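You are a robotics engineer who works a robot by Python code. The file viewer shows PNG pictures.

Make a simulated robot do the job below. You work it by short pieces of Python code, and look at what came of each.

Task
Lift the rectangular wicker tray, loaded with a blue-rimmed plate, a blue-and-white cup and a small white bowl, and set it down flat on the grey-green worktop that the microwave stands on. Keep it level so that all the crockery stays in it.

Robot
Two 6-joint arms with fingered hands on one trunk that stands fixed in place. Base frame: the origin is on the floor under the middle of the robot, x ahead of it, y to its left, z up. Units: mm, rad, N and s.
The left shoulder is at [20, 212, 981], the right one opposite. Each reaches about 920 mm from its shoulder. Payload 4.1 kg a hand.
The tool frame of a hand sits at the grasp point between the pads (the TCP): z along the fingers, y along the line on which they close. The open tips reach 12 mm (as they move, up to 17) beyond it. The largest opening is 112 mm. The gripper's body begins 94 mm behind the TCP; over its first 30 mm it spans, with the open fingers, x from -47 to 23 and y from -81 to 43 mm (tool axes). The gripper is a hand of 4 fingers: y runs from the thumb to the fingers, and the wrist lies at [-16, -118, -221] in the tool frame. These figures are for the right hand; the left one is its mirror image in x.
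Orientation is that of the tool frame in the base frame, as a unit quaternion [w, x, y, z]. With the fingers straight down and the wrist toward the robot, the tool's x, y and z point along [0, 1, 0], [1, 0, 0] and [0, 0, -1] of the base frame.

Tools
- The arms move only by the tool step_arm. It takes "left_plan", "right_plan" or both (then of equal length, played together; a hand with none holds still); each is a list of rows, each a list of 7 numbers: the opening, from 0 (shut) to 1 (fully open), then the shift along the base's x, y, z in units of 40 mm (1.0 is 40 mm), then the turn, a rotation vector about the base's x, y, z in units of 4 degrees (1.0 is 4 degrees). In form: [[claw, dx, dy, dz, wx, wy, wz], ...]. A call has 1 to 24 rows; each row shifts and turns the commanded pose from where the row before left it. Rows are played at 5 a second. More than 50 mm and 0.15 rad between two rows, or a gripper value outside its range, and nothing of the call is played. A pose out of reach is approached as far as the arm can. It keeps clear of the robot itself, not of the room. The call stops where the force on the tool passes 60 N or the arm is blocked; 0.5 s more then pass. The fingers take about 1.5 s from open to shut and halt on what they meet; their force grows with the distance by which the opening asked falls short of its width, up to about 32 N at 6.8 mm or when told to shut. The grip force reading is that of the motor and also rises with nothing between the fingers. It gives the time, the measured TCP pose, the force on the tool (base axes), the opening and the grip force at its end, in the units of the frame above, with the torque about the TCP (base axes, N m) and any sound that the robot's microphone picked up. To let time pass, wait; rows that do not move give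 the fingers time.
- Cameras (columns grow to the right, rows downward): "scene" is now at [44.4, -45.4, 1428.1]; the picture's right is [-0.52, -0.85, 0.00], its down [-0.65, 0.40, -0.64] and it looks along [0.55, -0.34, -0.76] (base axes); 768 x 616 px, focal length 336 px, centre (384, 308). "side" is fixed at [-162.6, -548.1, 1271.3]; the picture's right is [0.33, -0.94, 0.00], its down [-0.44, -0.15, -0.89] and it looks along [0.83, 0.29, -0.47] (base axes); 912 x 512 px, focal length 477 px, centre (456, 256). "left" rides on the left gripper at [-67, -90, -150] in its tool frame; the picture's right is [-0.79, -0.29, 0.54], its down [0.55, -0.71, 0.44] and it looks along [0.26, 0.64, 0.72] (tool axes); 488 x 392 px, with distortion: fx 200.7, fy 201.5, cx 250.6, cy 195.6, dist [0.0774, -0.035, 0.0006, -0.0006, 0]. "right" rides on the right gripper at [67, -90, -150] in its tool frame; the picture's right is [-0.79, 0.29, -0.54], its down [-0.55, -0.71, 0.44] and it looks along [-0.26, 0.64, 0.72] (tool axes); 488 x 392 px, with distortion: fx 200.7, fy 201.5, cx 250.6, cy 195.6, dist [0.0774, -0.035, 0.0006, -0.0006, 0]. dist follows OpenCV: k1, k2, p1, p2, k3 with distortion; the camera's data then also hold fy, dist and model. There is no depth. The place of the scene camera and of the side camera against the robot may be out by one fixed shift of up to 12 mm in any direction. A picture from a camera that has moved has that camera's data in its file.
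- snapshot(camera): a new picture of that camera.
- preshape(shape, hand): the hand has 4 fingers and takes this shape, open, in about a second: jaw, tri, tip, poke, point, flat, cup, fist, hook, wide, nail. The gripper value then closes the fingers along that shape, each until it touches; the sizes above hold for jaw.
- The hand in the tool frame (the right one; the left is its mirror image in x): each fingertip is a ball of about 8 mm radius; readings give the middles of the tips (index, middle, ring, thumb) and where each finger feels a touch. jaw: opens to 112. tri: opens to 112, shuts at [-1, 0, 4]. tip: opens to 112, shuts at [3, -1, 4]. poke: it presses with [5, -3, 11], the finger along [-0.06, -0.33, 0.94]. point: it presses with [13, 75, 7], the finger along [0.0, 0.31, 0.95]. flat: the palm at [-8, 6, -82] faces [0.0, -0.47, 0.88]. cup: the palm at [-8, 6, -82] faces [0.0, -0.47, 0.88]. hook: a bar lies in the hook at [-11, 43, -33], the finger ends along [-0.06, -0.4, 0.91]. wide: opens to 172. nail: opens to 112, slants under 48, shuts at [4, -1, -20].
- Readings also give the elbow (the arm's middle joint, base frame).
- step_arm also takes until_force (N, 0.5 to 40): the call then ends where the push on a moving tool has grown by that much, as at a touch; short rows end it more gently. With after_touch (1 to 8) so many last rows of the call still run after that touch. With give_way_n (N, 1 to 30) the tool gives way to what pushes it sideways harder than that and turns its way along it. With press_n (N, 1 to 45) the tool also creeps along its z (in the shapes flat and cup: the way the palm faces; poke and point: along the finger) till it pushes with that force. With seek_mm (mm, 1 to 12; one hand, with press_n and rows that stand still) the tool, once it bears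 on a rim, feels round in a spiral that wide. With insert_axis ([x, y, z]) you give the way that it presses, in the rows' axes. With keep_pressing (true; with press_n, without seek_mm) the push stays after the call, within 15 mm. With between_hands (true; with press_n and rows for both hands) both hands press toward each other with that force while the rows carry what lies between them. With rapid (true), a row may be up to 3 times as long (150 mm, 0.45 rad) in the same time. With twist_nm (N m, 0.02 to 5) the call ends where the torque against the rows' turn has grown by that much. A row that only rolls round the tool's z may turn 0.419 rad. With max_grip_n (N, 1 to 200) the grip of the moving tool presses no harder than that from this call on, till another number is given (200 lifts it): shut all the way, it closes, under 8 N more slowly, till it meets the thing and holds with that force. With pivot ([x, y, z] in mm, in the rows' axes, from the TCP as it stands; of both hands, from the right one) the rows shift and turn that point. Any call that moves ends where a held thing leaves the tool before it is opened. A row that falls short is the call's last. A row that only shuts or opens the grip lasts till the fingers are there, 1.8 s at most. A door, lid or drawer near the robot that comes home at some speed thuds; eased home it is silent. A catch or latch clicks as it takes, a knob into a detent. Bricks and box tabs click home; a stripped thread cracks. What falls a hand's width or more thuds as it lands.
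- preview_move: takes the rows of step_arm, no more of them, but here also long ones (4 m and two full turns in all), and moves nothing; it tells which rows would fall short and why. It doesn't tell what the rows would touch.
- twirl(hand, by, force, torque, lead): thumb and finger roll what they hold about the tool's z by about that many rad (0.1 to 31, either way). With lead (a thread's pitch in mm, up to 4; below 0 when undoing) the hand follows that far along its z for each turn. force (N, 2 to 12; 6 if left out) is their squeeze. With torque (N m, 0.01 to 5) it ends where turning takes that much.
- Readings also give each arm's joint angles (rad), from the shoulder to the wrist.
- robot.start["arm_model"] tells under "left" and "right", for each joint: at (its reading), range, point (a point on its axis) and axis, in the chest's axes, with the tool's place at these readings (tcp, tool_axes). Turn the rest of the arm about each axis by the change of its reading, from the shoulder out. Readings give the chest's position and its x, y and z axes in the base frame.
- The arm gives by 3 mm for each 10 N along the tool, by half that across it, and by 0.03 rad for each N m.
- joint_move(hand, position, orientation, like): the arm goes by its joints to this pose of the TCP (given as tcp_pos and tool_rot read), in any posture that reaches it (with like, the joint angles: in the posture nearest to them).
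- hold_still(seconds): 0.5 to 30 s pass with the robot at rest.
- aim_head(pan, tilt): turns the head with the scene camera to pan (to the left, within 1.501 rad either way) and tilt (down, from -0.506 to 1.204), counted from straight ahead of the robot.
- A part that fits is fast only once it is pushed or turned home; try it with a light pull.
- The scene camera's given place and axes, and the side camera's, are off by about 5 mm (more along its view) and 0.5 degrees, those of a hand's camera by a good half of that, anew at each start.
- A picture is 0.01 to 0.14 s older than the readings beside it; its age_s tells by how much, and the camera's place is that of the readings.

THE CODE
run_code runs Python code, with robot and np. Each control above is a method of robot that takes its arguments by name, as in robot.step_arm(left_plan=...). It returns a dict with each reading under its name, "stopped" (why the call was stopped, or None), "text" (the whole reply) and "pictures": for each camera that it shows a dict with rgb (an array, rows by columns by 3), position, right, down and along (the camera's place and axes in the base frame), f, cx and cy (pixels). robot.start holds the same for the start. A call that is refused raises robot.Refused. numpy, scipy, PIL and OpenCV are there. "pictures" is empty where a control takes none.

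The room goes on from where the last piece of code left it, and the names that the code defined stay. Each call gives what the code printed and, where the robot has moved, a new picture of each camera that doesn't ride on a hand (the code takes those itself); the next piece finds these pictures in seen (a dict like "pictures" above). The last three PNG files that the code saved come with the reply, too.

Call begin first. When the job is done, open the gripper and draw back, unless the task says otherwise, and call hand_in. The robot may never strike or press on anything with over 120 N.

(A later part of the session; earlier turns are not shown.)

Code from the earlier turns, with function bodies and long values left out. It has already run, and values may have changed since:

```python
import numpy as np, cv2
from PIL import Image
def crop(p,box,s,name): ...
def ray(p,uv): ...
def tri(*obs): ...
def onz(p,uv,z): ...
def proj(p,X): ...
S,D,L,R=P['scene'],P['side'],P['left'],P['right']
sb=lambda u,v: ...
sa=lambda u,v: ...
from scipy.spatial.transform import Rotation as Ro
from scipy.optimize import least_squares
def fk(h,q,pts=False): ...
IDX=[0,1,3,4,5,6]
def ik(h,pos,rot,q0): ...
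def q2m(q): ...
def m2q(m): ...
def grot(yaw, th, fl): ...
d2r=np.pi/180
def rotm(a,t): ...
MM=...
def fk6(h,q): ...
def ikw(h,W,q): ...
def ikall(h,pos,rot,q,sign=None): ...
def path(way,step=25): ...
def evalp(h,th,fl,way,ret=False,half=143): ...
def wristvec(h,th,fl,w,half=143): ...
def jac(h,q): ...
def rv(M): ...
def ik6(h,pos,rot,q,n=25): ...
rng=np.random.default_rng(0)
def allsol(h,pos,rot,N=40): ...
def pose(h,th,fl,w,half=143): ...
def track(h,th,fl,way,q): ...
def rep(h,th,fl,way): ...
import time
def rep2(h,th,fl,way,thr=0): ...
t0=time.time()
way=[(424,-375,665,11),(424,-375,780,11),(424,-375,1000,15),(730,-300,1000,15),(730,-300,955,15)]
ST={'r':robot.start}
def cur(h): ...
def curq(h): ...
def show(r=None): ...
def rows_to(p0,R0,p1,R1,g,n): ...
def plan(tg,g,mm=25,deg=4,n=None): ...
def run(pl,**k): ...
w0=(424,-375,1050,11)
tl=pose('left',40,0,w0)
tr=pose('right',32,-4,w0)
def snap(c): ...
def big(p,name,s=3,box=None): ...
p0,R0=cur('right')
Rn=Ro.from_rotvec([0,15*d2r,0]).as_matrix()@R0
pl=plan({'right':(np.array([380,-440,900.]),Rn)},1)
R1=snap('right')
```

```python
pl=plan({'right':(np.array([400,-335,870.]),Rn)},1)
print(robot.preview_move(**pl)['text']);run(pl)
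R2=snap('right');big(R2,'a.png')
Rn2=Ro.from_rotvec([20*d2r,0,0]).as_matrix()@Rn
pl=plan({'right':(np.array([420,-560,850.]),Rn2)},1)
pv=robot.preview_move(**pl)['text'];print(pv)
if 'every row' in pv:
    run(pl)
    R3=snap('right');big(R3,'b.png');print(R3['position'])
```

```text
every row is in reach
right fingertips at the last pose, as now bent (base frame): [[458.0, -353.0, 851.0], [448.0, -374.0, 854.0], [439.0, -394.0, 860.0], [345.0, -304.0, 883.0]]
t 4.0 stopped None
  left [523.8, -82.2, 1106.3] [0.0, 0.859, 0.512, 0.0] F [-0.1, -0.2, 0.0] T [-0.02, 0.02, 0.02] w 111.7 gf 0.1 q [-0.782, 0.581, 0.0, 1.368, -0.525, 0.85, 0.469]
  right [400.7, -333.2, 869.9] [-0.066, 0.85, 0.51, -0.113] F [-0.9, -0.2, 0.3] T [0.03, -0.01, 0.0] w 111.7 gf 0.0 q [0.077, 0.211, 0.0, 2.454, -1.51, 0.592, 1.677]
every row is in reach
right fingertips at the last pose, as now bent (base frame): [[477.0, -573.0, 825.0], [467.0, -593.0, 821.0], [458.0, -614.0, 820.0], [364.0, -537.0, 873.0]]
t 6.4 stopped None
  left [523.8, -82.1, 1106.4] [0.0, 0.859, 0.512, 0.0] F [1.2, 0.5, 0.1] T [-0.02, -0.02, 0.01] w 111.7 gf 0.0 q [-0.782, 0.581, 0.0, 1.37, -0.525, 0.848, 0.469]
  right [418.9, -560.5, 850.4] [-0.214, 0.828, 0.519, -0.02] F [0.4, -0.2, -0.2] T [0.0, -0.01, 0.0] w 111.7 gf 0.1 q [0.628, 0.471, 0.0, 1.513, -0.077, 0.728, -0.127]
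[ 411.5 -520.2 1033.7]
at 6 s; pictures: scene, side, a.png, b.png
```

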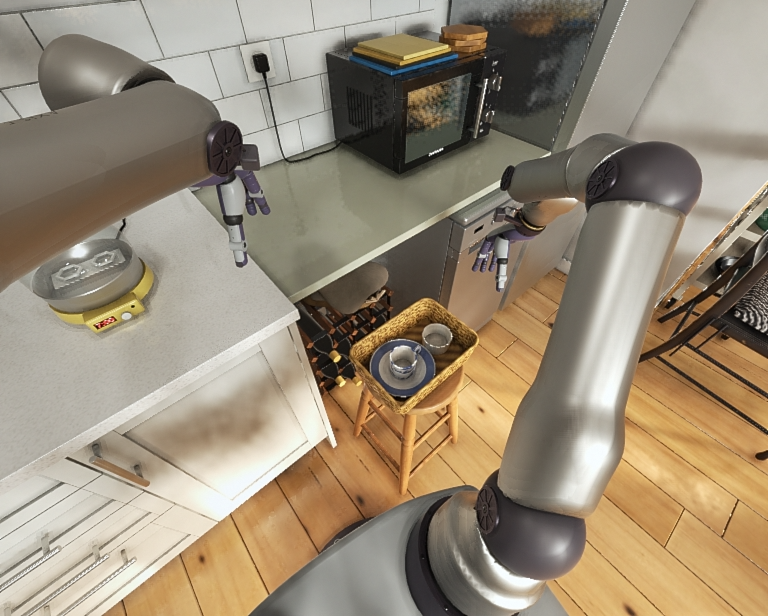

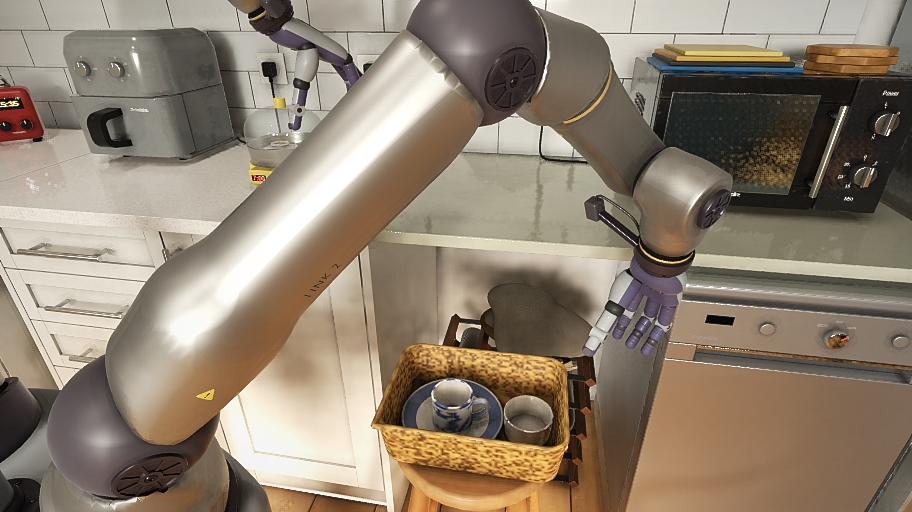

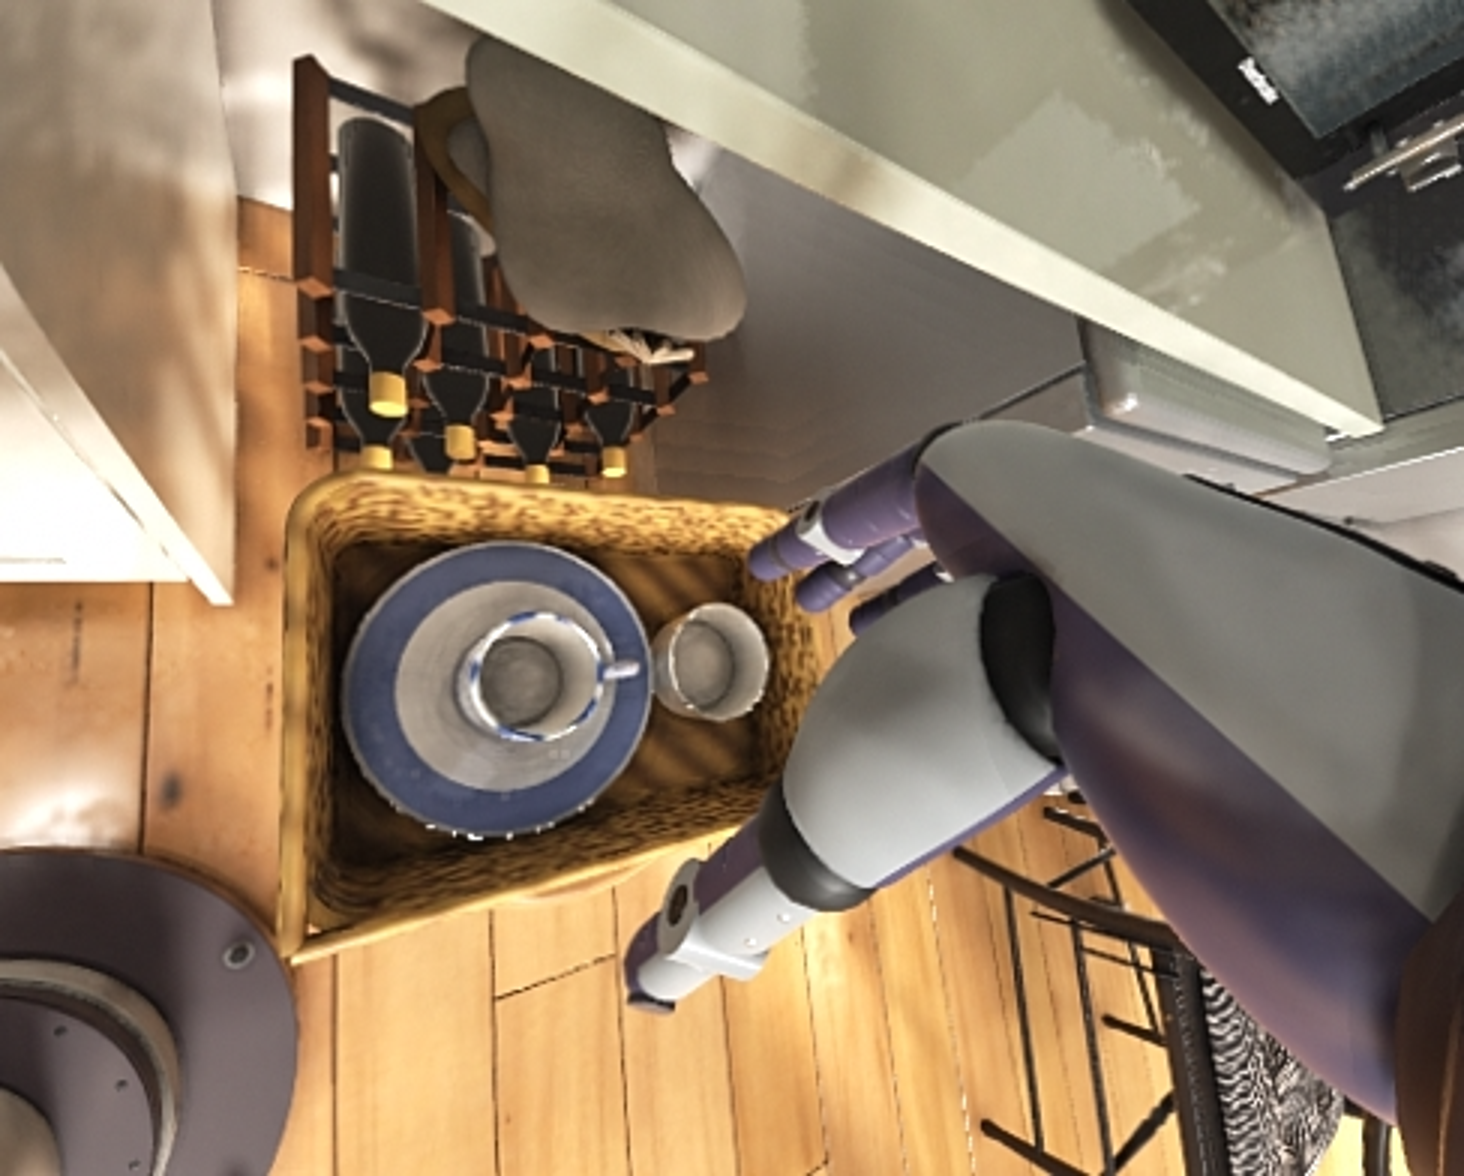

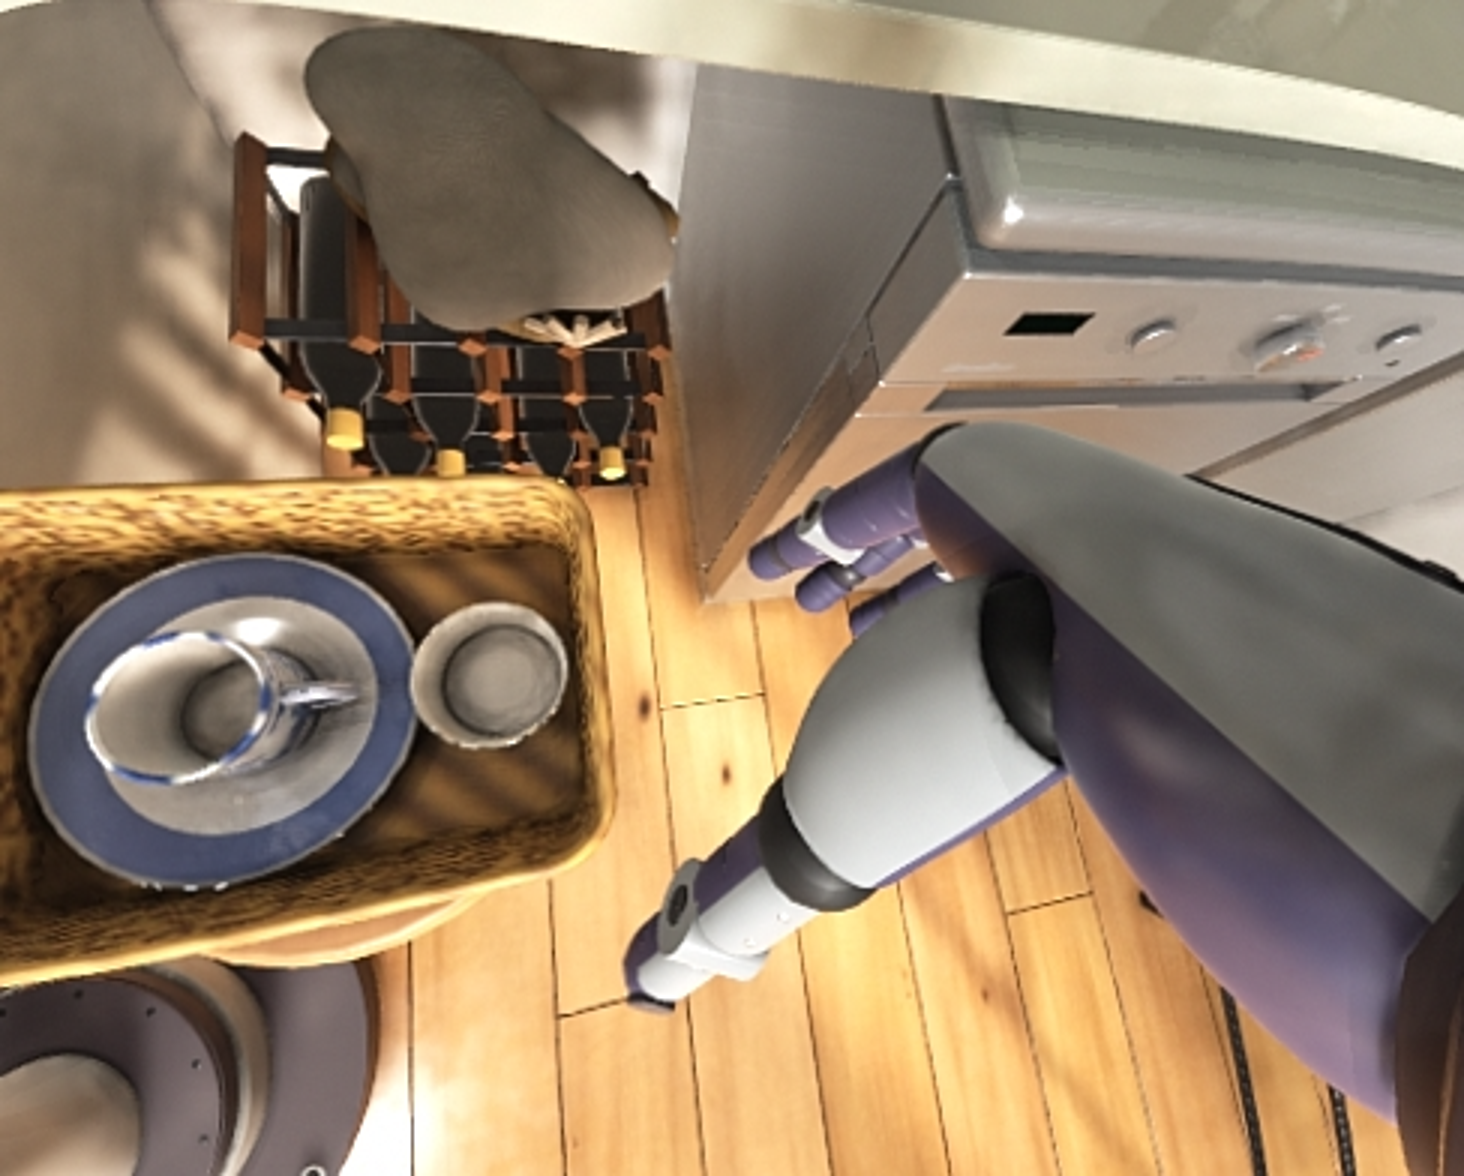

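```python
def px(u,v,s=3): return ((u+.5)/s-.5,(v+.5)/s-.5)
obs=[]
def add(p,side,pts,s=3):
    for q in pts: obs.append((p,side,px(*q,s)))
add(R1,'far',[(100,392),(200,402),(400,428),(580,450)]);add(R1,'right',[(668,540),(675,620),(680,710)]);add(R1,'near',[(600,785),(400,836),(200,878),(20,915)])
add(R2,'far',[(400,472),(600,491),(740,503)]);add(R2,'left',[(283,560),(281,700),(280,850),(280,940)]);add(R2,'near',[(330,955),(500,903),(700,840)])
add(R3,'far',[(20,488),(200,479),(400,475),(520,476)]);add(R3,'right',[(600,560),(610,680),(615,780)]);add(R3,'near',[(540,875),(400,908),(200,955),(20,985)])
add(R,'far',[(1000-976,521),(1100-976,503),(1240-976,488)],2);add(R,'right',[(1292-976,540),(1297-976,620)],2);add(R,'near',[(1240-976,685),(1100-976,733)],2)
def res(x):
    cx,cy,yw,hl,hw,z=x;n=np.array([np.cos(yw),np.sin(yw),0]);t=np.array([np.sin(yw),-np.cos(yw),0]);o=[]
    for p,sd,uv in obs:
        O,d=ray(p,uv);X=O+d*(z-O[2])/d[2]-[cx,cy,0]
        o.append({'far':X@n-hw,'near':-X@n-hw,'right':X@t-hl,'left':-X@t-hl}[sd])
    return np.array(o)
s=least_squares(res,[424,-375,.19,150,105,690]);TR=s.x;print(TR,TR[2]/d2r,res(TR).round(1))
def circfit(ob,x0):
    def f(x):
        o=[]
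        for p,uv in ob:
            O,d=ray(p,uv);X=O+d*(x[2]-O[2])/d[2];o.append(np.hypot(X[0]-x[0],X[1]-x[1])-x[3])
        return o
    s=least_squares(f,x0);print(s.x,np.abs(s.fun).max().round(1));return s.x
mk=lambda p,l:[(p,px(*q)) for q in l]
BW=circfit(mk(R1,[(560,560),(625,622),(560,686),(500,622)])+mk(R2,[(718,602),(771,660),(718,720),(668,662)])+mk(R3,[(495,602),(569,672),(485,748),(411,682)]),[443,-462,650,40])
CU=circfit(mk(R1,[(305,558),(398,628),(305,698),(216,630)])+mk(R2,[(540,612),(608,675),(535,742),(468,678)])+mk(R3,[(195,631),(275,695),(165,785),(85,718)]),[422,-328,670,40])
PL=circfit(mk(R1,[(290,486),(490,640),(270,806),(83,655)])+mk(R2,[(505,540),(653,685),(490,838),(342,690)])+mk(R3,[(260,552),(415,690),(185,888),(28,745)]),[422,-328,622,90])
def tf(X):
    yw=TR[2];X=np.array(X)[:2]-TR[:2];return np.array([X@[np.cos(yw),np.sin(yw)],X@[np.sin(yw),-np.cos(yw)]])
print('in tray (n,t):',tf(BW),tf(CU),tf(PL))
def rr(hl,hw,z,r,c=None,yw=None):
    c=TR[:2] if c is None else c;yw=TR[2] if yw is None else yw
    n=np.array([np.cos(yw),np.sin(yw)]);t=np.array([np.sin(yw),-np.cos(yw)]);pts=[]
    for k,(a,b) in enumerate([(1,1),(-1,1),(-1,-1),(1,-1)]):
        for an in np.linspace(k*np.pi/2,(k+1)*np.pi/2,6): pts.append([a*(hw-r)+r*np.cos(an),b*(hl-r)+r*np.sin(an)])
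    pts=np.array(pts+pts[:1]);pts=np.concatenate([np.linspace(a,b,8) for a,b in zip(pts[:-1],pts[1:])])
    return np.c_[c+pts[:,:1]*n+pts[:,1:]*t,np.full(len(pts),z)]
def ov(p,curves,name,s=3,box=None):
    box=box or (0,0,p['rgb'].shape[1],p['rgb'].shape[0])
    im=np.array(Image.fromarray(p['rgb']).crop(box).resize((int((box[2]-box[0])*s),int((box[3]-box[1])*s)),Image.BICUBIC))
    for c,col in zip(curves,[(255,0,0),(0,255,0),(0,255,255),(255,0,255)]*3):
        uv=(proj(p,c)+.5-np.array(box[:2]))*s-.5
        cv2.polylines(im,[uv.round().astype(np.int32)],False,col,1)
    Image.fromarray(im).save(name)
cs=[rr(TR[3],TR[4],TR[5],22),rr(TR[3]-20,TR[4]-20,600,15)]
ov(R2,cs,'a.png',5,(80,140,300,335));ov(R3,cs,'b.png',5,(0,140,220,335));ov(seen['side'],cs,'c.png',4,(350,320,610,512))
```

```text
[ 433.33 -366.14    0.17  153.53  107.45  686.69] 9.612179881274301 [-0.5  0.1 -1.  -1.2  1.3  0.2 -2.9 -0.8  2.1  0.8  0.9 -0.5 -1.  -0.8 -0.2  0.4  0.1 -0.3  1.6  1.4 -0.2  1.4  2.3  1.1 -1.6  1.9  1.  -1.1 -0.5  0.3  1.8
  0.7 -1.9  3.9 -0.1  0.7 -1.1 -2.5 -5.4]
[ 447.17 -455.75  652.62   42.17] 1.8
[ 425.66 -325.02  673.92   36.54] 2.1
[ 425.86 -324.38  629.21   89.2 ] 1.8
in tray (n,t): [-1.31 90.66] [ -0.69 -41.82] [ -0.39 -42.42]
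at 6 s; pictures: a.png, b.png, c.png
```

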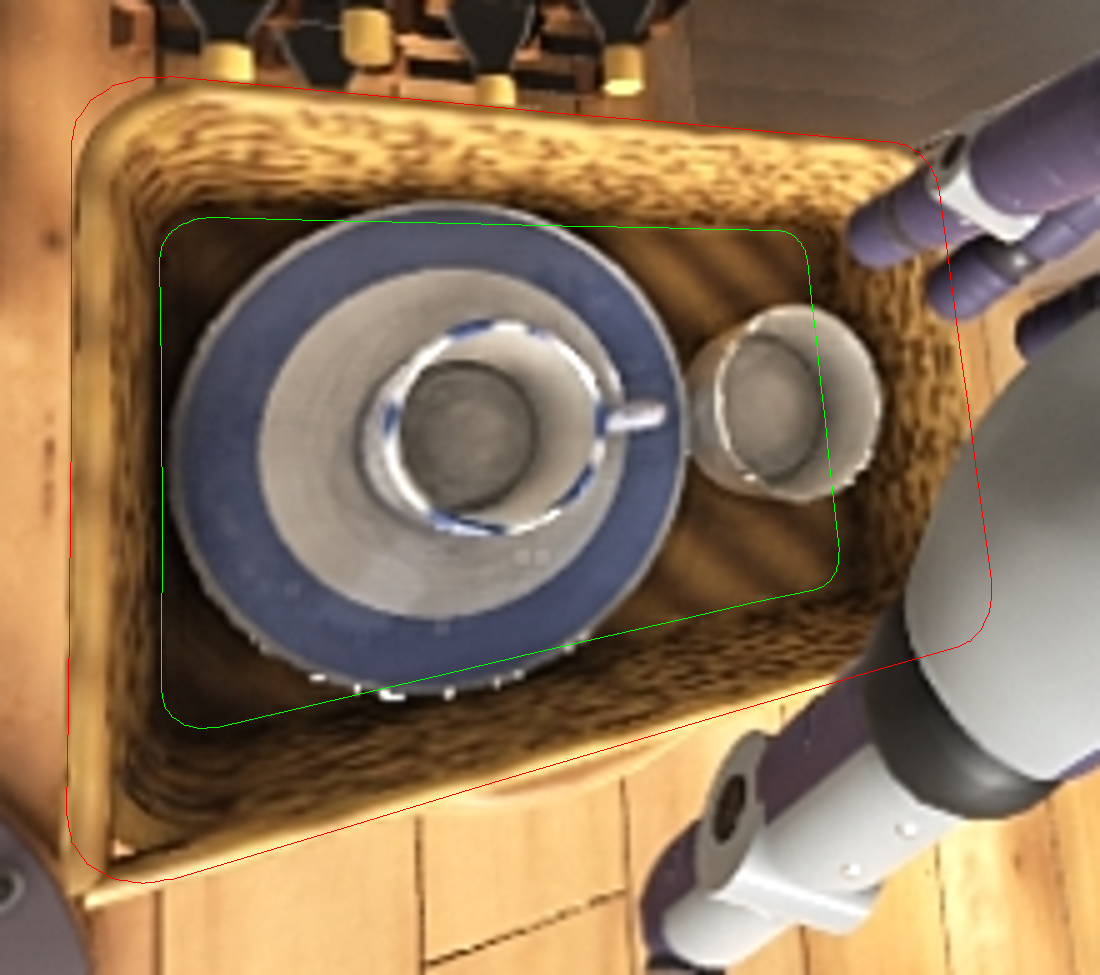

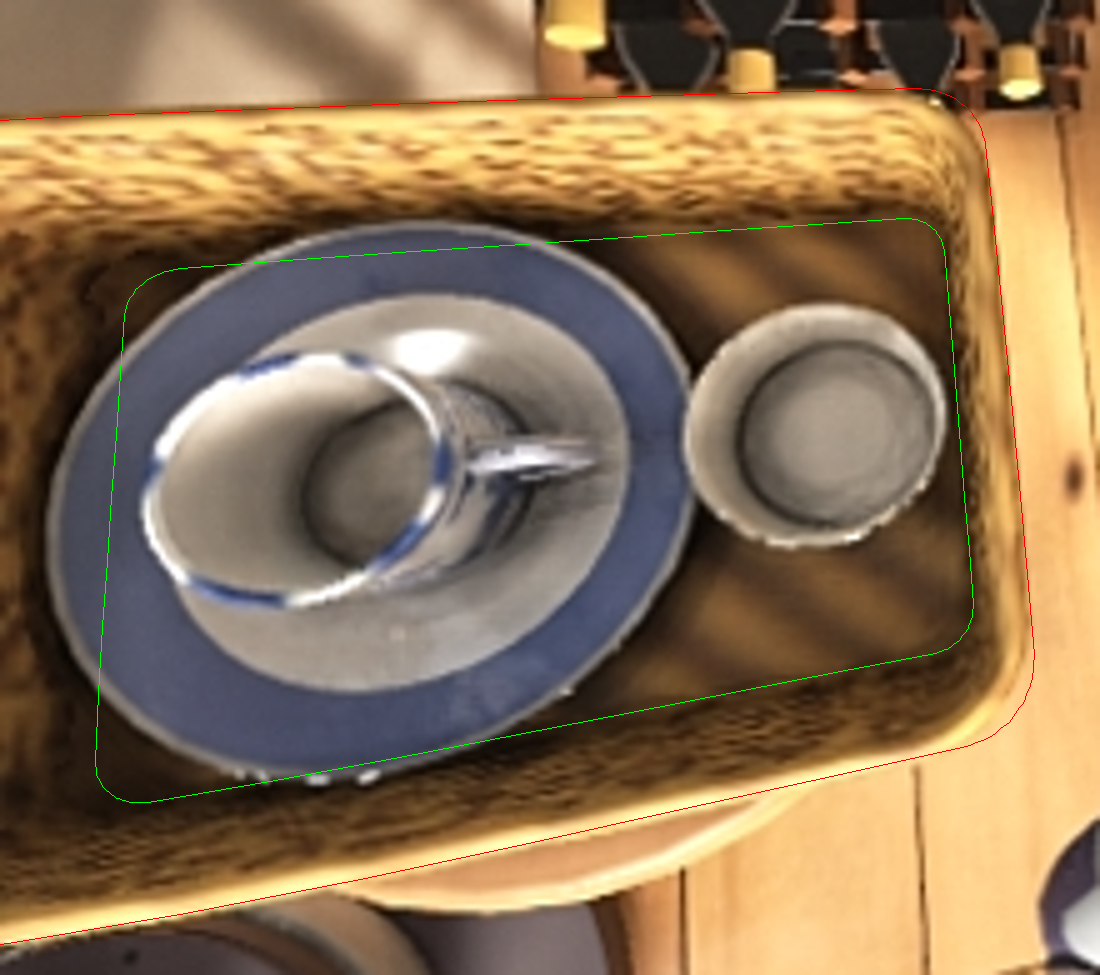

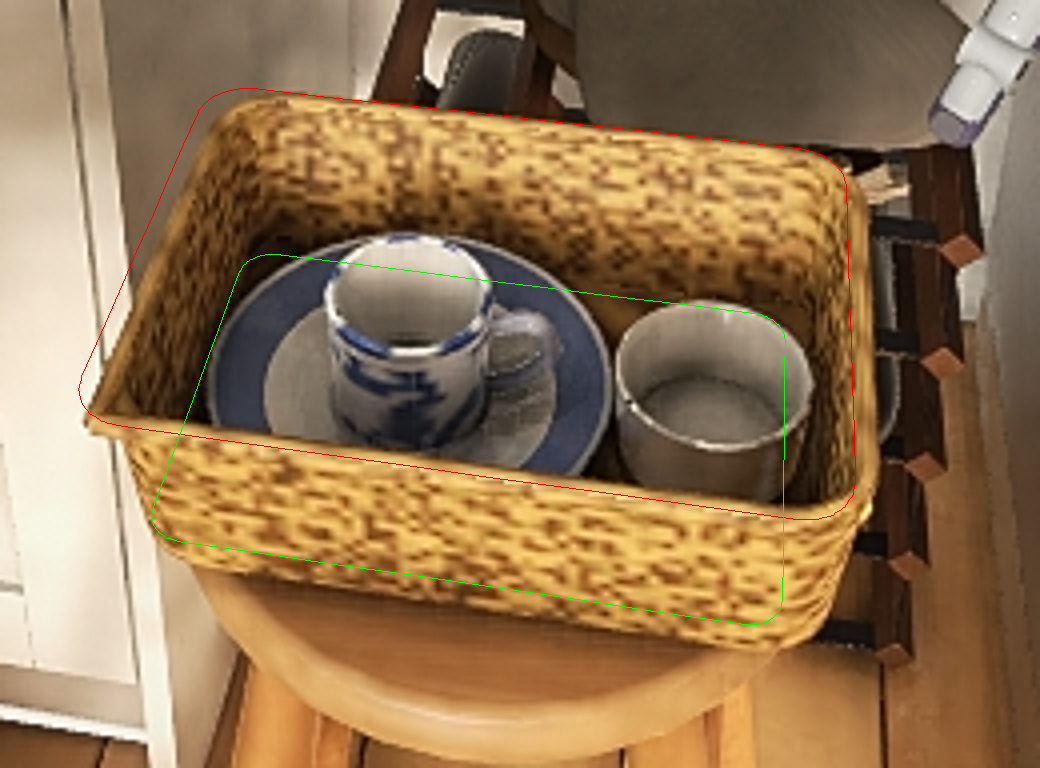

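```python
def edgepts(p,cols,v0,v1):
    # boundary grey-green (above) -> cream (below)
    g=cv2.GaussianBlur(p['rgb'].astype(float).mean(2),(3,3),.7);out=[]
    for u,a,b in zip(cols,v0,v1):
        d=np.diff(g[a:b,u]);k=d.argmax();out.append((u,a+k+.5))
    return out
E=[]
e=edgepts(R,[10,60,110,160,210],[168]*5,[188]*5);E+=[(R,q) for q in e];print(e)
e=edgepts(R1,[200,233,333,400],[2,15,64,98],[22,35,84,118]);E+=[(R1,q) for q in e];print(e)
e=edgepts(R2,[230,300,370,430],[5,42,80,114],[27,64,102,136]);E+=[(R2,q) for q in e];print(e)
def f(x):
    o=[]
    for p,uv in E:
        O,d=ray(p,uv);X=O+d*(x[2]-O[2])/d[2];o.append((X[0]-x[0])*np.cos(x[1])+(X[1]+120)*np.sin(x[1]))
    return np.array(o)
s=least_squares(f,[570,.166,888]);print(s.x,s.x[1]/d2r,s.fun.round(1))
print('from left cam',[onz(L,px(*q,2),s.x[2]) for q in [(620,490),(700,320),(800,70)]],[onz(L,px(*q,2),s.x[2]+19) for q in [(676,520),(460,428)]])
```

```text
[(10, np.float64(175.5)), (60, np.float64(177.5)), (110, np.float64(179.5)), (160, np.float64(181.5)), (210, np.float64(183.5))]
[(200, np.float64(3.5)), (233, np.float64(20.5)), (333, np.float64(74.5)), (400, np.float64(108.5))]
[(230, np.float64(15.5)), (300, np.float64(55.5)), (370, np.float64(93.5)), (430, np.float64(125.5))]
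[572.01   0.17 892.04] 9.498424785659807 [ 0.3 -0.  -0.1 -0.1 -0.1 -0.7  0.5 -0.1  0.1  0.1 -0.1  0.2 -0.1]
from left cam [array([ 567.3, -115. ,  892. ]), array([ 591.7, -298.3,  892. ]), array([ 655.9, -624.6,  892. ])] [array([ 510.1, -118. ,  911. ]), array([766.4, -73. , 911. ])]
at 6 s; pictures: none, as the robot has not moved
```

```python
O_=np.array([572,-120.]);YW=9.5*d2r;N_=np.array([np.cos(YW),np.sin(YW)]);T_=np.array([np.sin(YW),-np.cos(YW)])
print('egg cooker',onz(S,(100,300),925),onz(D,(288,172),925))
def pose2(h,g,w,half=146):
    th,fl,ps=g;s=-1 if h=='left' else 1;y=w[3]*d2r
    return np.array(w[:3])+s*half*np.array([np.sin(y),-np.cos(y),0]),grot(y+ps*d2r,th*d2r,fl*d2r)
def mkway(x):
    v2=x[0:4];v3=x[4:8];d,s,yw=x[8:11]
    ext=abs(np.sin((yw-9.5)*d2r))
    c=O_+(d+140*ext)*N_+(s+100*ext)*T_
    return [(433,-366,670,9.6),(433,-366,720,9.6),tuple(v2),tuple(v3),(c[0],c[1],1000,yw),(c[0],c[1],963,yw)]
def track2(h,g,way,q,step=45):
    Q=[];SS=[];E=[]
    for w in path(way,step):
        q,e,s,_=ik6(h,*pose2(h,g,w),q,14);Q.append(q);SS.append(s);E.append(e)
    Q=np.array(Q);rg=MM[h]['rg']
    return Q,np.array(SS),max(E),min((Q-rg[:,0]).min(),(rg[:,1]-Q).min()),abs(np.diff(Q,axis=0)).max()
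Q0={'LA':[-0.74,1.38,1.99,-2.8,0.95,1.88],'LB':[-1.0,1.4,1.88,0.4,-0.85,-1.05],'RB':[0.59,0.85,2.1,0.4,-0.9,0.45]}
lo=np.array([370,-450,1000,-15, 550,-420,1000,-15, 122,180,-12, 22,-6,-6, 25,-6,-4.]);hi=np.array([450,-300,1040,30, 610,-280,1060,30, 160,300,25, 46,6,6, 37,3,4.])
def score(x,br,v=False):
    way=mkway(x);o=[]
    for h,g,q in [('left',x[11:14],Q0[br]),('right',x[14:17],Q0['RB'])]:
        Q,SS,e,m,j=track2(h,g,way,q)
        if v: print(h,g,'e %.1f smin %.0f marg %.2f jump %.2f'%(e,SS.min(),m,j),Q[0],Q[-1])
        o+=[SS.min()/30-e/10,m/.2,(0.9-j)/.4]
    if v: print(np.array(way))
    return min(o)+.05*np.mean(np.minimum(o,1.5))-.003*abs(x[10]-9.5)
t0=time.time();best={}
for br in ['LA','LB']:
    mu=(lo+hi)/2;sg=(hi-lo)/3
    for it in range(9):
        X=np.clip(mu+sg*rng.standard_normal((36,len(lo))),lo,hi);sc=np.array([score(x,br) for x in X]);k=np.argsort(-sc)[:7]
        if br not in best or sc[k[0]]>best[br][0]: best[br]=(sc[k[0]],X[k[0]])
        mu=X[k].mean(0);sg=.5*sg+.5*X[k].std(0)*1.2
    print(br,best[br][0],time.time()-t0);score(best[br][1],br,True)
```

```text
egg cooker [719.6 207.6 925. ] [727.7 184.4 925. ]
LA 0.7712808818047172 23.331066370010376
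left [40.12 -3.01  6.  ] e 0.1 smin 25 marg 0.15 jump 0.31 [-0.76  1.35  1.99 -2.72  0.91  1.82] [-0.68  1.16  0.95 -0.81  0.48 -0.31]
right [37.   -1.34  4.  ] e 0.1 smin 27 marg 0.36 jump 0.41 [ 0.6   0.85  2.14  0.24 -0.95  0.56] [ 0.28  0.88  0.68  2.44 -0.67 -1.74]
[[ 433.   -366.    670.      9.6 ]
 [ 433.   -366.    720.      9.6 ]
 [ 432.29 -374.01 1037.57    3.78]
 [ 561.69 -384.45 1039.01    8.77]
 [ 740.34 -315.24 1000.     14.34]
 [ 740.34 -315.24  963.     14.34]]
LB -2.403989936067218 48.0820894241333
left [46.    6.    5.64] e 0.1 smin 34 marg -0.47 jump 0.34 [-1.05  1.44  1.83  0.62 -1.   -1.24] [-0.56  1.08  0.9   2.17 -0.4  -3.33]
right [37.   -0.01  4.  ] e 0.3 smin 2 marg -0.23 jump 0.57 [ 0.6   0.86  2.15  0.25 -0.99  0.55] [ 0.28  1.31 -0.2   2.76 -1.04 -2.22]
[[ 433.   -366.    670.      9.6 ]
 [ 433.   -366.    720.      9.6 ]
 [ 441.21 -440.16 1031.94    1.15]
 [ 581.52 -385.95 1042.41   19.23]
 [ 755.08 -293.54 1000.     21.84]
 [ 755.08 -293.54  963.     21.84]]
at 6 s; pictures: none, as the robot has not moved
```

```python
for gl,gr in [((40,-3,6),(35,-2,2)),((40,-2,5),(33,-2,0)),((42,-3,4),(35,-1,0))]:
  for d,s,yw in [(122,200,13),(125,220,11),(125,200,9.5)]:
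    x=np.r_[[433,-370,1015,8],[560,-365,1015,10],[d,s,yw],gl,gr]
    print('---',d,s,yw);way=mkway(x)
    for h,g,q in [('left',gl,Q0['LA']),('right',gr,Q0['RB'])]:
        Q,SS,e,m,j=track2(h,g,way,q,15);print(h,g,'e %.1f smin %.0f at %d/%d marg %.2f jump %.2f elb %.2f'%(e,SS.min(),SS.argmin(),len(SS),m,j,Q[:,2].min()))
GL=(40,-3,6);GR=(35,-2,2)
tr=pose2('right',GR,(433,-366,830,9.6));qr=ik6('right',*tr,[0.55,0.45,2.1,0.8,-0.5,0.0]);print(qr[:3],allsol('right',*tr))
for a in np.linspace(0,1,6): print(fk6('right',curq('right')*(1-a)+a*qr[0])[0])
```

```text
--- 122 200 13
left (40, -3, 6) e 0.0 smin 24 at 49/50 marg 0.15 jump 0.10 elb 0.89
right (35, -2, 2) e 0.0 smin 28 at 19/50 marg 0.40 jump 0.15 elb 0.59
--- 125 220 11
left (40, -3, 6) e 0.0 smin 25 at 46/50 marg 0.15 jump 0.15 elb 0.70
right (35, -2, 2) e 0.0 smin 28 at 19/50 marg 0.40 jump 0.15 elb 0.57
--- 125 200 9.5
left (40, -3, 6) e 0.0 smin 25 at 49/50 marg 0.15 jump 0.10 elb 0.89
right (35, -2, 2) e 0.0 smin 28 at 19/50 marg 0.40 jump 0.15 elb 0.72
--- 122 200 13
left (40, -2, 5) e 0.0 smin 22 at 49/50 marg 0.10 jump 0.10 elb 0.93
right (33, -2, 0) e 0.0 smin 33 at 17/50 marg 0.44 jump 0.14 elb 0.49
--- 125 220 11
left (40, -2, 5) e 0.0 smin 24 at 39/50 marg 0.10 jump 0.14 elb 0.74
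right (33, -2, 0) e 0.0 smin 33 at 17/50 marg 0.42 jump 0.15 elb 0.46
--- 125 200 9.5
left (40, -2, 5) e 0.0 smin 23 at 40/50 marg 0.10 jump 0.11 elb 0.91
right (33, -2, 0) e 0.0 smin 33 at 17/50 marg 0.44 jump 0.13 elb 0.63
--- 122 200 13
left (42, -3, 4) e 0.0 smin 20 at 49/50 marg 0.11 jump 0.10 elb 0.98
right (35, -1, 0) e 0.0 smin 33 at 19/50 marg 0.40 jump 0.13 elb 0.60
--- 125 220 11
left (42, -3, 4) e 0.0 smin 23 at 49/50 marg 0.11 jump 0.13 elb 0.81
right (35, -1, 0) e 0.0 smin 33 at 19/50 marg 0.40 jump 0.13 elb 0.57
--- 125 200 9.5
left (42, -3, 4) e 0.0 smin 20 at 49/50 marg 0.11 jump 0.12 elb 0.97
right (35, -1, 0) e 0.0 smin 33 at 19/50 marg 0.40 jump 0.13 elb 0.71
(array([ 0.48,  0.4 ,  2.13,  0.73, -0.54,  0.13]), np.float64(0.030370080710952707), np.float64(43.80136264192593)) [array([ 0.48,  0.4 ,  2.13,  0.73, -0.54,  0.13])]
[ 419.14 -559.17  851.25]
[ 460.81 -526.61  841.59]
[ 488.16 -505.81  837.98]
[ 498.11 -497.74  835.91]
[ 488.22 -500.43  833.01]
[ 457.33 -509.94  829.99]
at 6 s; pictures: none, as the robot has not moved
```

```python
GL=(40,-3,6);GR=(35,-1,0)
tr=pose2('right',GR,(433,-366,830,9.6));q=ik6('right',*tr,[0.55,0.45,2.1,0.8,-0.5,0.0])[0]
like=np.zeros(7);like[IDX]=q
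r=robot.joint_move(hand='right',position=tr[0].tolist(),orientation=m2q(tr[1]),like=like.tolist());ST['r']=r;show()
tl=pose2('left',GL,(433,-366,1050,9.6))
pl=plan({'left':tl},1,deg=4);pv=robot.preview_move(**pl)['text'];print(pv)
if 'every row' in pv: run(pl)
```

```text
t 8.7 stopped None
  left [523.8, -82.1, 1106.3] [0.0, 0.859, 0.512, 0.0] F [0.3, -0.1, 0.6] T [0.01, -0.01, 0.01] w 111.7 gf 0.1 q [-0.782, 0.581, 0.0, 1.37, -0.525, 0.85, 0.468]
  right [457.4, -510.5, 830.6] [-0.034, 0.95, 0.078, 0.301] F [0.5, 0.4, -0.1] T [0.0, -0.02, 0.01] w 111.7 gf 0.0 q [0.457, 0.401, 0.0, 2.135, 0.759, -0.593, 0.136]
every row is in reach
left fingertips at the last pose, as now bent (base frame): [[419.0, -283.0, 1037.0], [436.0, -280.0, 1051.0], [451.0, -277.0, 1069.0], [392.0, -159.0, 1053.0]]
t 12.4 stopped None
  left [408.3, -221.0, 1050.5] [-0.071, 0.932, 0.117, 0.337] F [0.5, 0.1, 0.3] T [-0.03, 0.0, -0.02] w 111.7 gf 0.0 q [-1.093, 0.611, 0.0, 1.897, -1.407, 0.529, 0.632]
  right [457.4, -510.3, 830.4] [-0.034, 0.95, 0.079, 0.299] F [-0.6, -0.2, 0.0] T [0.02, -0.01, 0.0] w 111.7 gf 0.1 q [0.457, 0.401, 0.0, 2.135, 0.757, -0.593, 0.136]
at 12 s; pictures: scene, side
```

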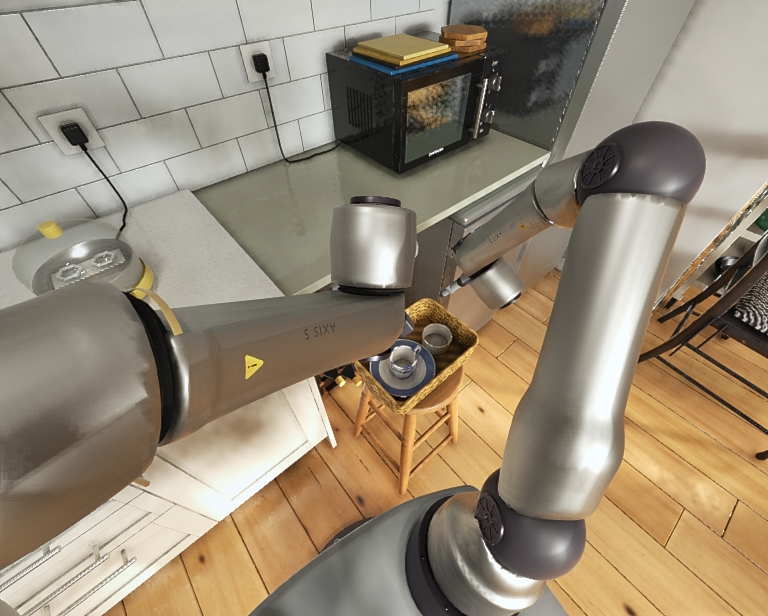

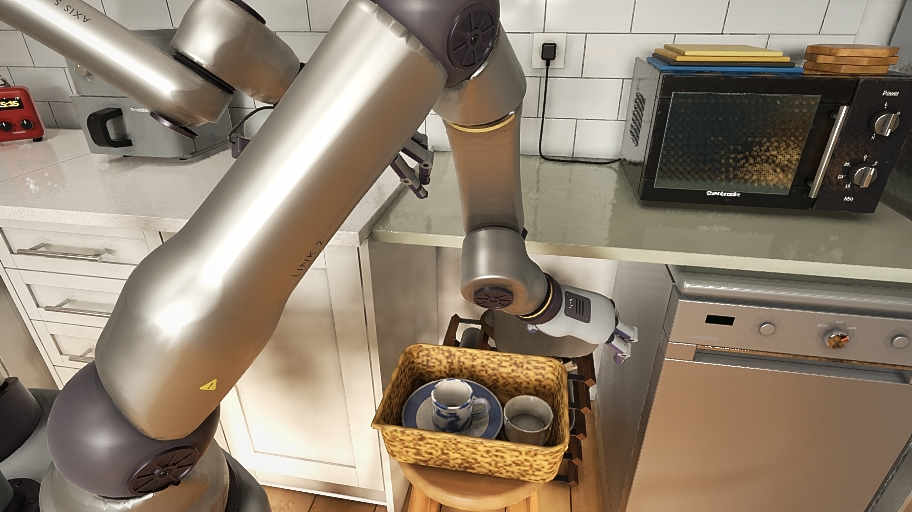

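```python
w=(433,-366,790,9.6)
pl=plan({'left':pose2('left',GL,w),'right':pose2('right',GR,w)},0.36,mm=20)
pv=robot.preview_move(**pl)['text'];print(pv)
if 'every row' in pv:
    r=run(pl);print(r['left_fingertips'],r['right_fingertips'])
def wayplan(way,g,step=45):
    P_=path(way,step);pl={}
    for h,G in [('left',GL),('right',GR)]:
        rows=[]
        for a,b in zip(P_[:-1],P_[1:]): rows+=rows_to(*pose2(h,G,a),*pose2(h,G,b),g,1)
        pl[h+'_plan']=rows
    return pl
cF=O_+128*N_+200*T_;print(cF)
way=[w,(433,-366,670,9.6),(433,-366,1015,9.6),(cF[0],cF[1],1015,9.6),(cF[0],cF[1],963,9.6)]
pl=wayplan(way,.36,45);print(len(pl['left_plan']));print(robot.preview_move(**pl)['text'])
L4=snap('left');R4=snap('right')
ov(L4,cs,'a.png',3);ov(R4,cs,'b.png',3)
```

```text
every row is in reach
left fingertips at the last pose, as now bent (base frame): [[419.0, -284.0, 776.0], [436.0, -281.0, 791.0], [451.0, -278.0, 809.0], [392.0, -161.0, 792.0]]
right fingertips at the last pose, as now bent (base frame): [[480.0, -570.0, 792.0], [461.0, -574.0, 779.0], [440.0, -577.0, 769.0], [448.0, -447.0, 789.0]]
t 15.6 stopped None
  left [408.3, -221.9, 790.2] [-0.069, 0.932, 0.118, 0.335] F [-0.1, 0.0, -0.1] T [0.02, 0.01, -0.02] w 39.2 gf 0.1 q [-0.841, 1.052, 0.0, 2.094, -2.555, 0.737, 1.705]
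  right [457.9, -510.0, 790.8] [-0.033, 0.951, 0.074, 0.3] F [-0.8, -0.3, 0.1] T [-0.02, -0.02, 0.02] w 39.1 gf 0.1 q [0.475, 0.515, 0.0, 2.162, 0.621, -0.7, 0.295]
[[-8.3, 28.0, 5.2], [11.3, 28.4, 4.9], [30.6, 28.8, 0.1], [-0.3, -29.4, 3.2]] [[8.9, 27.7, 4.0], [-10.7, 27.9, 3.4], [-30.6, 29.2, 0.9], [0.0, -28.3, 3.7]]
[ 731.25 -296.13]
20
every row is in reach
left fingertips at the last pose, as now bent (base frame): [[710.0, -180.0, 952.0], [725.0, -177.0, 965.0], [738.0, -175.0, 981.0], [701.0, -124.0, 962.0]]
right fingertips at the last pose, as now bent (base frame): [[770.0, -466.0, 964.0], [753.0, -469.0, 952.0], [736.0, -472.0, 943.0], [753.0, -411.0, 960.0]]
at 16 s; pictures: scene, side, a.png, b.png
```

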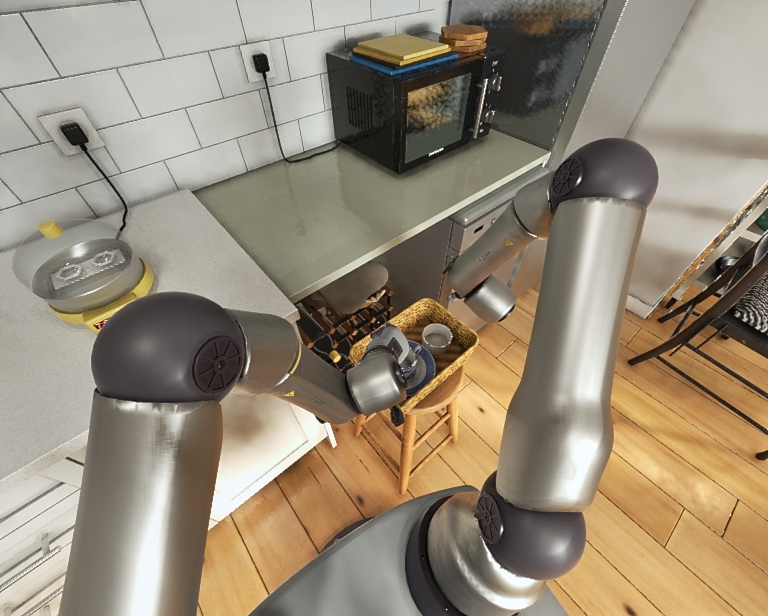

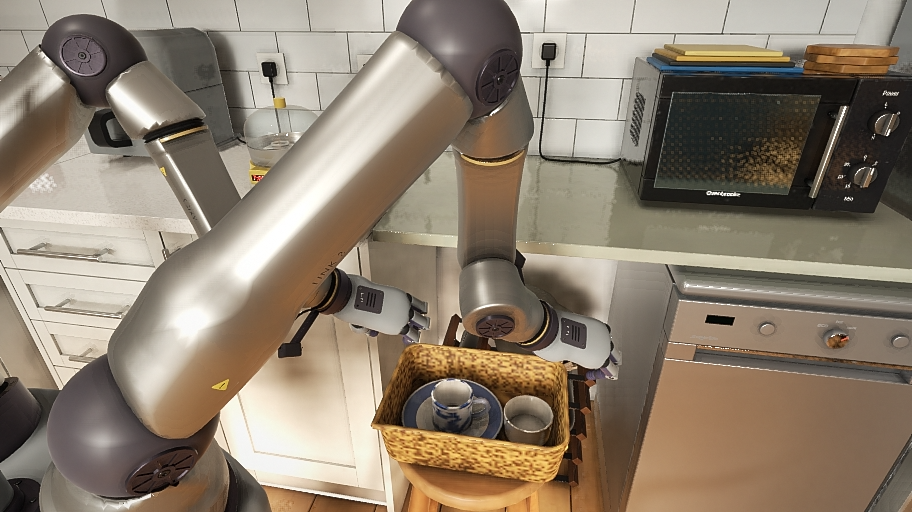

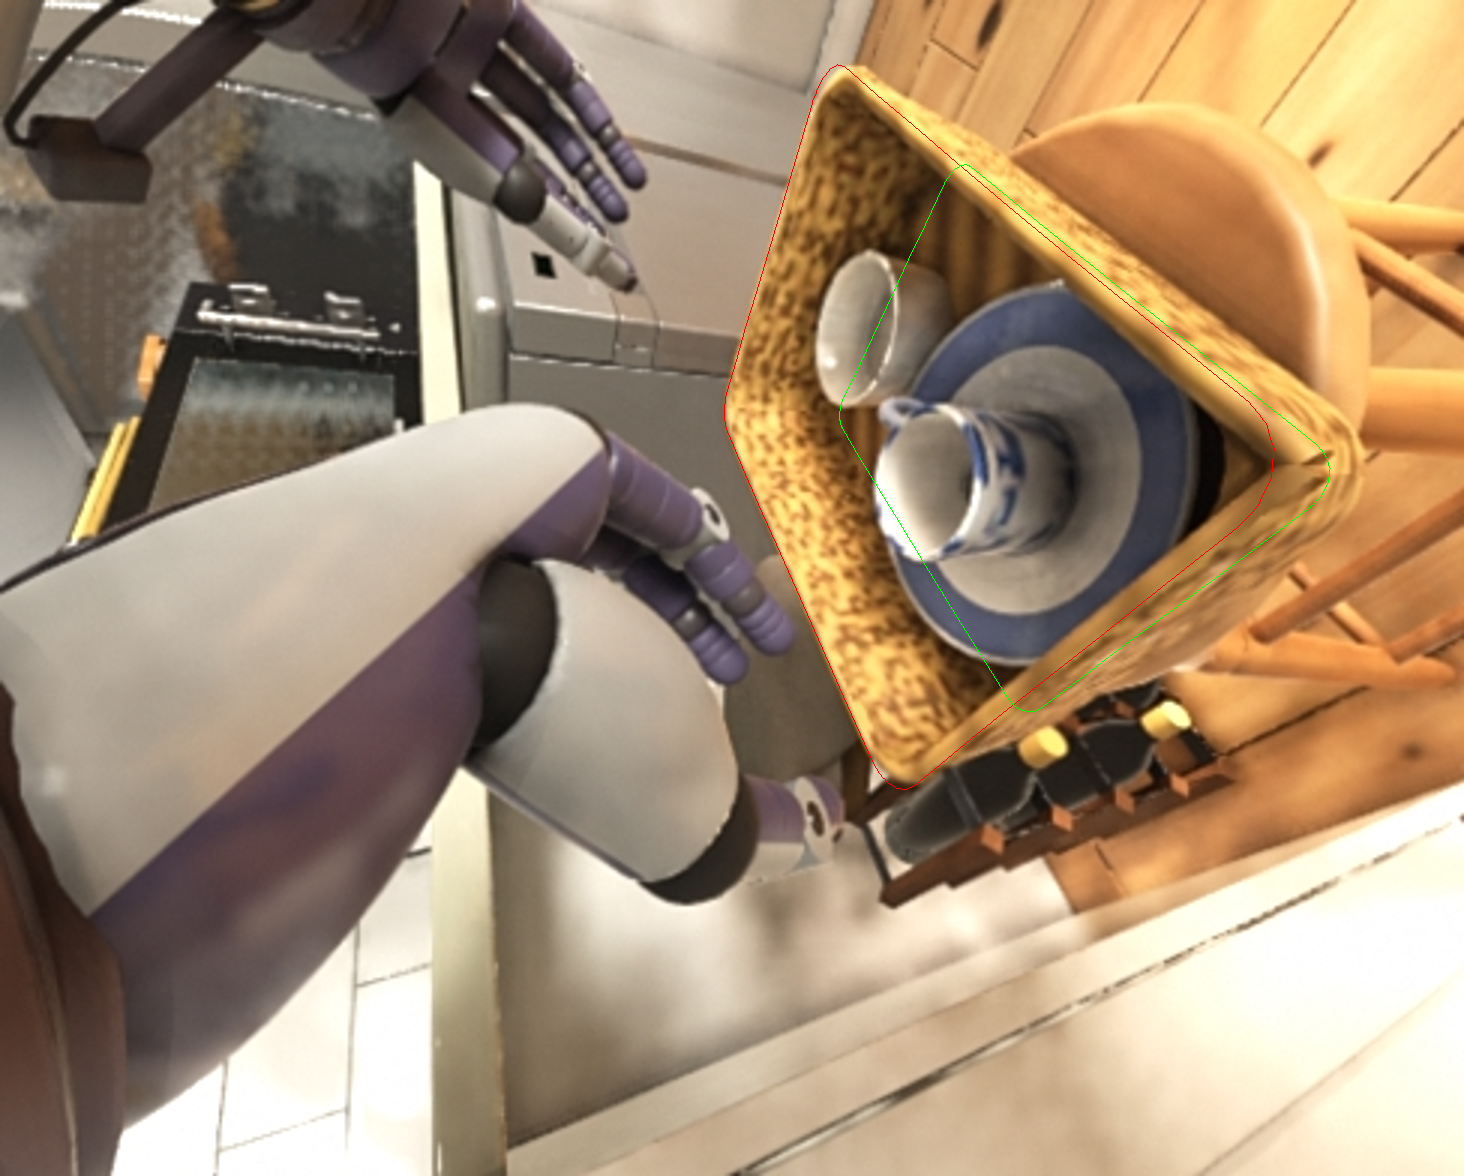

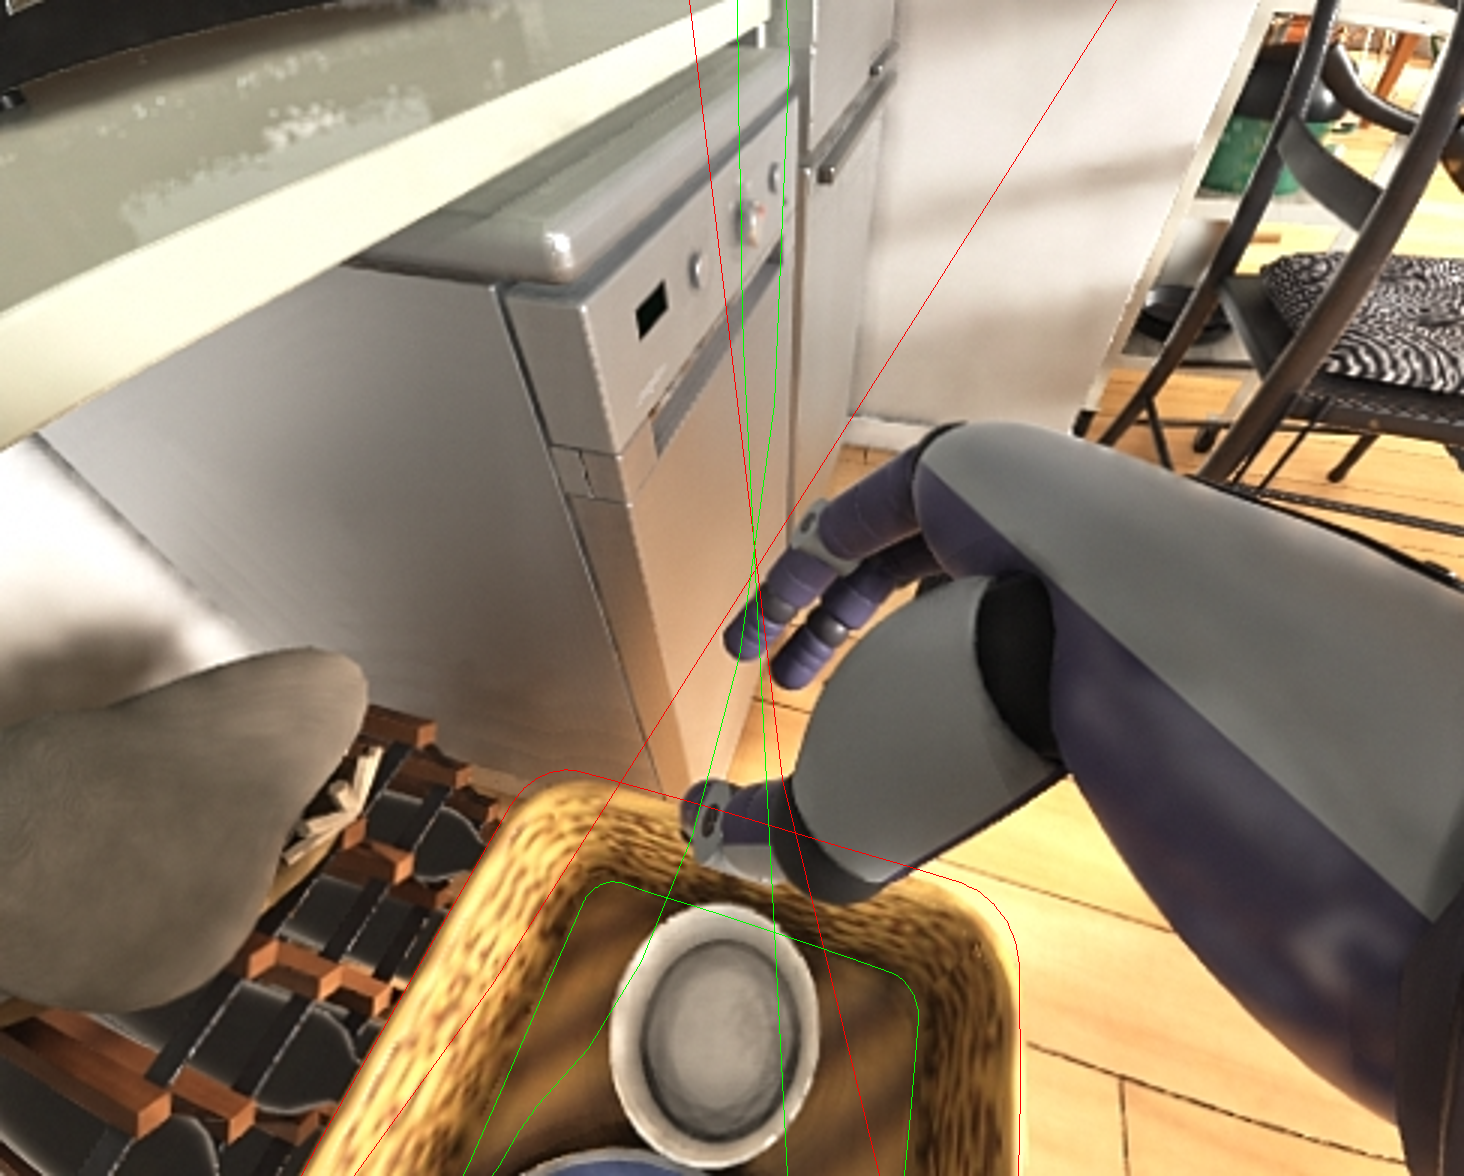

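```python
tg={'left':pose2('left',GL,(433,-366,712,9.6)),'right':pose2('right',GR,(433,-366,722,9.6))}
r=run(plan(tg,0.33,mm=10),until_force=5)
L5=snap('left');R5=snap('right')
def tips(h,r=None):
    r=r or ST['r'];p,Rr=np.array(r[h+'_tcp_pos']),q2m(r[h+'_tool_rot']);return p+np.array(r[h+'_fingertips'])@Rr.T
for h in ['left','right']: print(h,[np.r_[tf(x),x[2]] for x in tips(h)])
big(L5,'a.png',3);big(R5,'b.png',3);big(snap('side'),'c.png',3,(300,280,660,512))
```

```text
t 19.2 stopped None
  left [408.1, -222.7, 711.9] [-0.072, 0.932, 0.121, 0.335] F [-1.0, 0.2, -0.2] T [0.01, -0.01, -0.01] w 35.8 gf 0.0 q [-0.791, 1.246, 0.0, 2.04, -2.663, 0.859, 1.799]
  right [456.9, -509.2, 721.1] [-0.034, 0.95, 0.079, 0.299] F [-0.3, -0.1, 1.2] T [0.0, -0.01, -0.07] w 37.3 gf 0.1 q [0.524, 0.709, 0.0, 2.162, 0.452, -0.855, 0.457]
left [array([  -1.71, -121.06,  702.6 ]), array([  14.34, -121.04,  713.53]), array([  25.61, -120.47,  730.37]), array([  -1.65, -172.54,  710.36])]
right [array([  7.94, 170.57, 721.6 ]), array([ -7.19, 171.15, 711.47]), array([-26.77, 171.37, 702.99]), array([  1.09, 118.44, 718.94])]
at 19 s; pictures: scene, side, a.png, b.png, c.png
```

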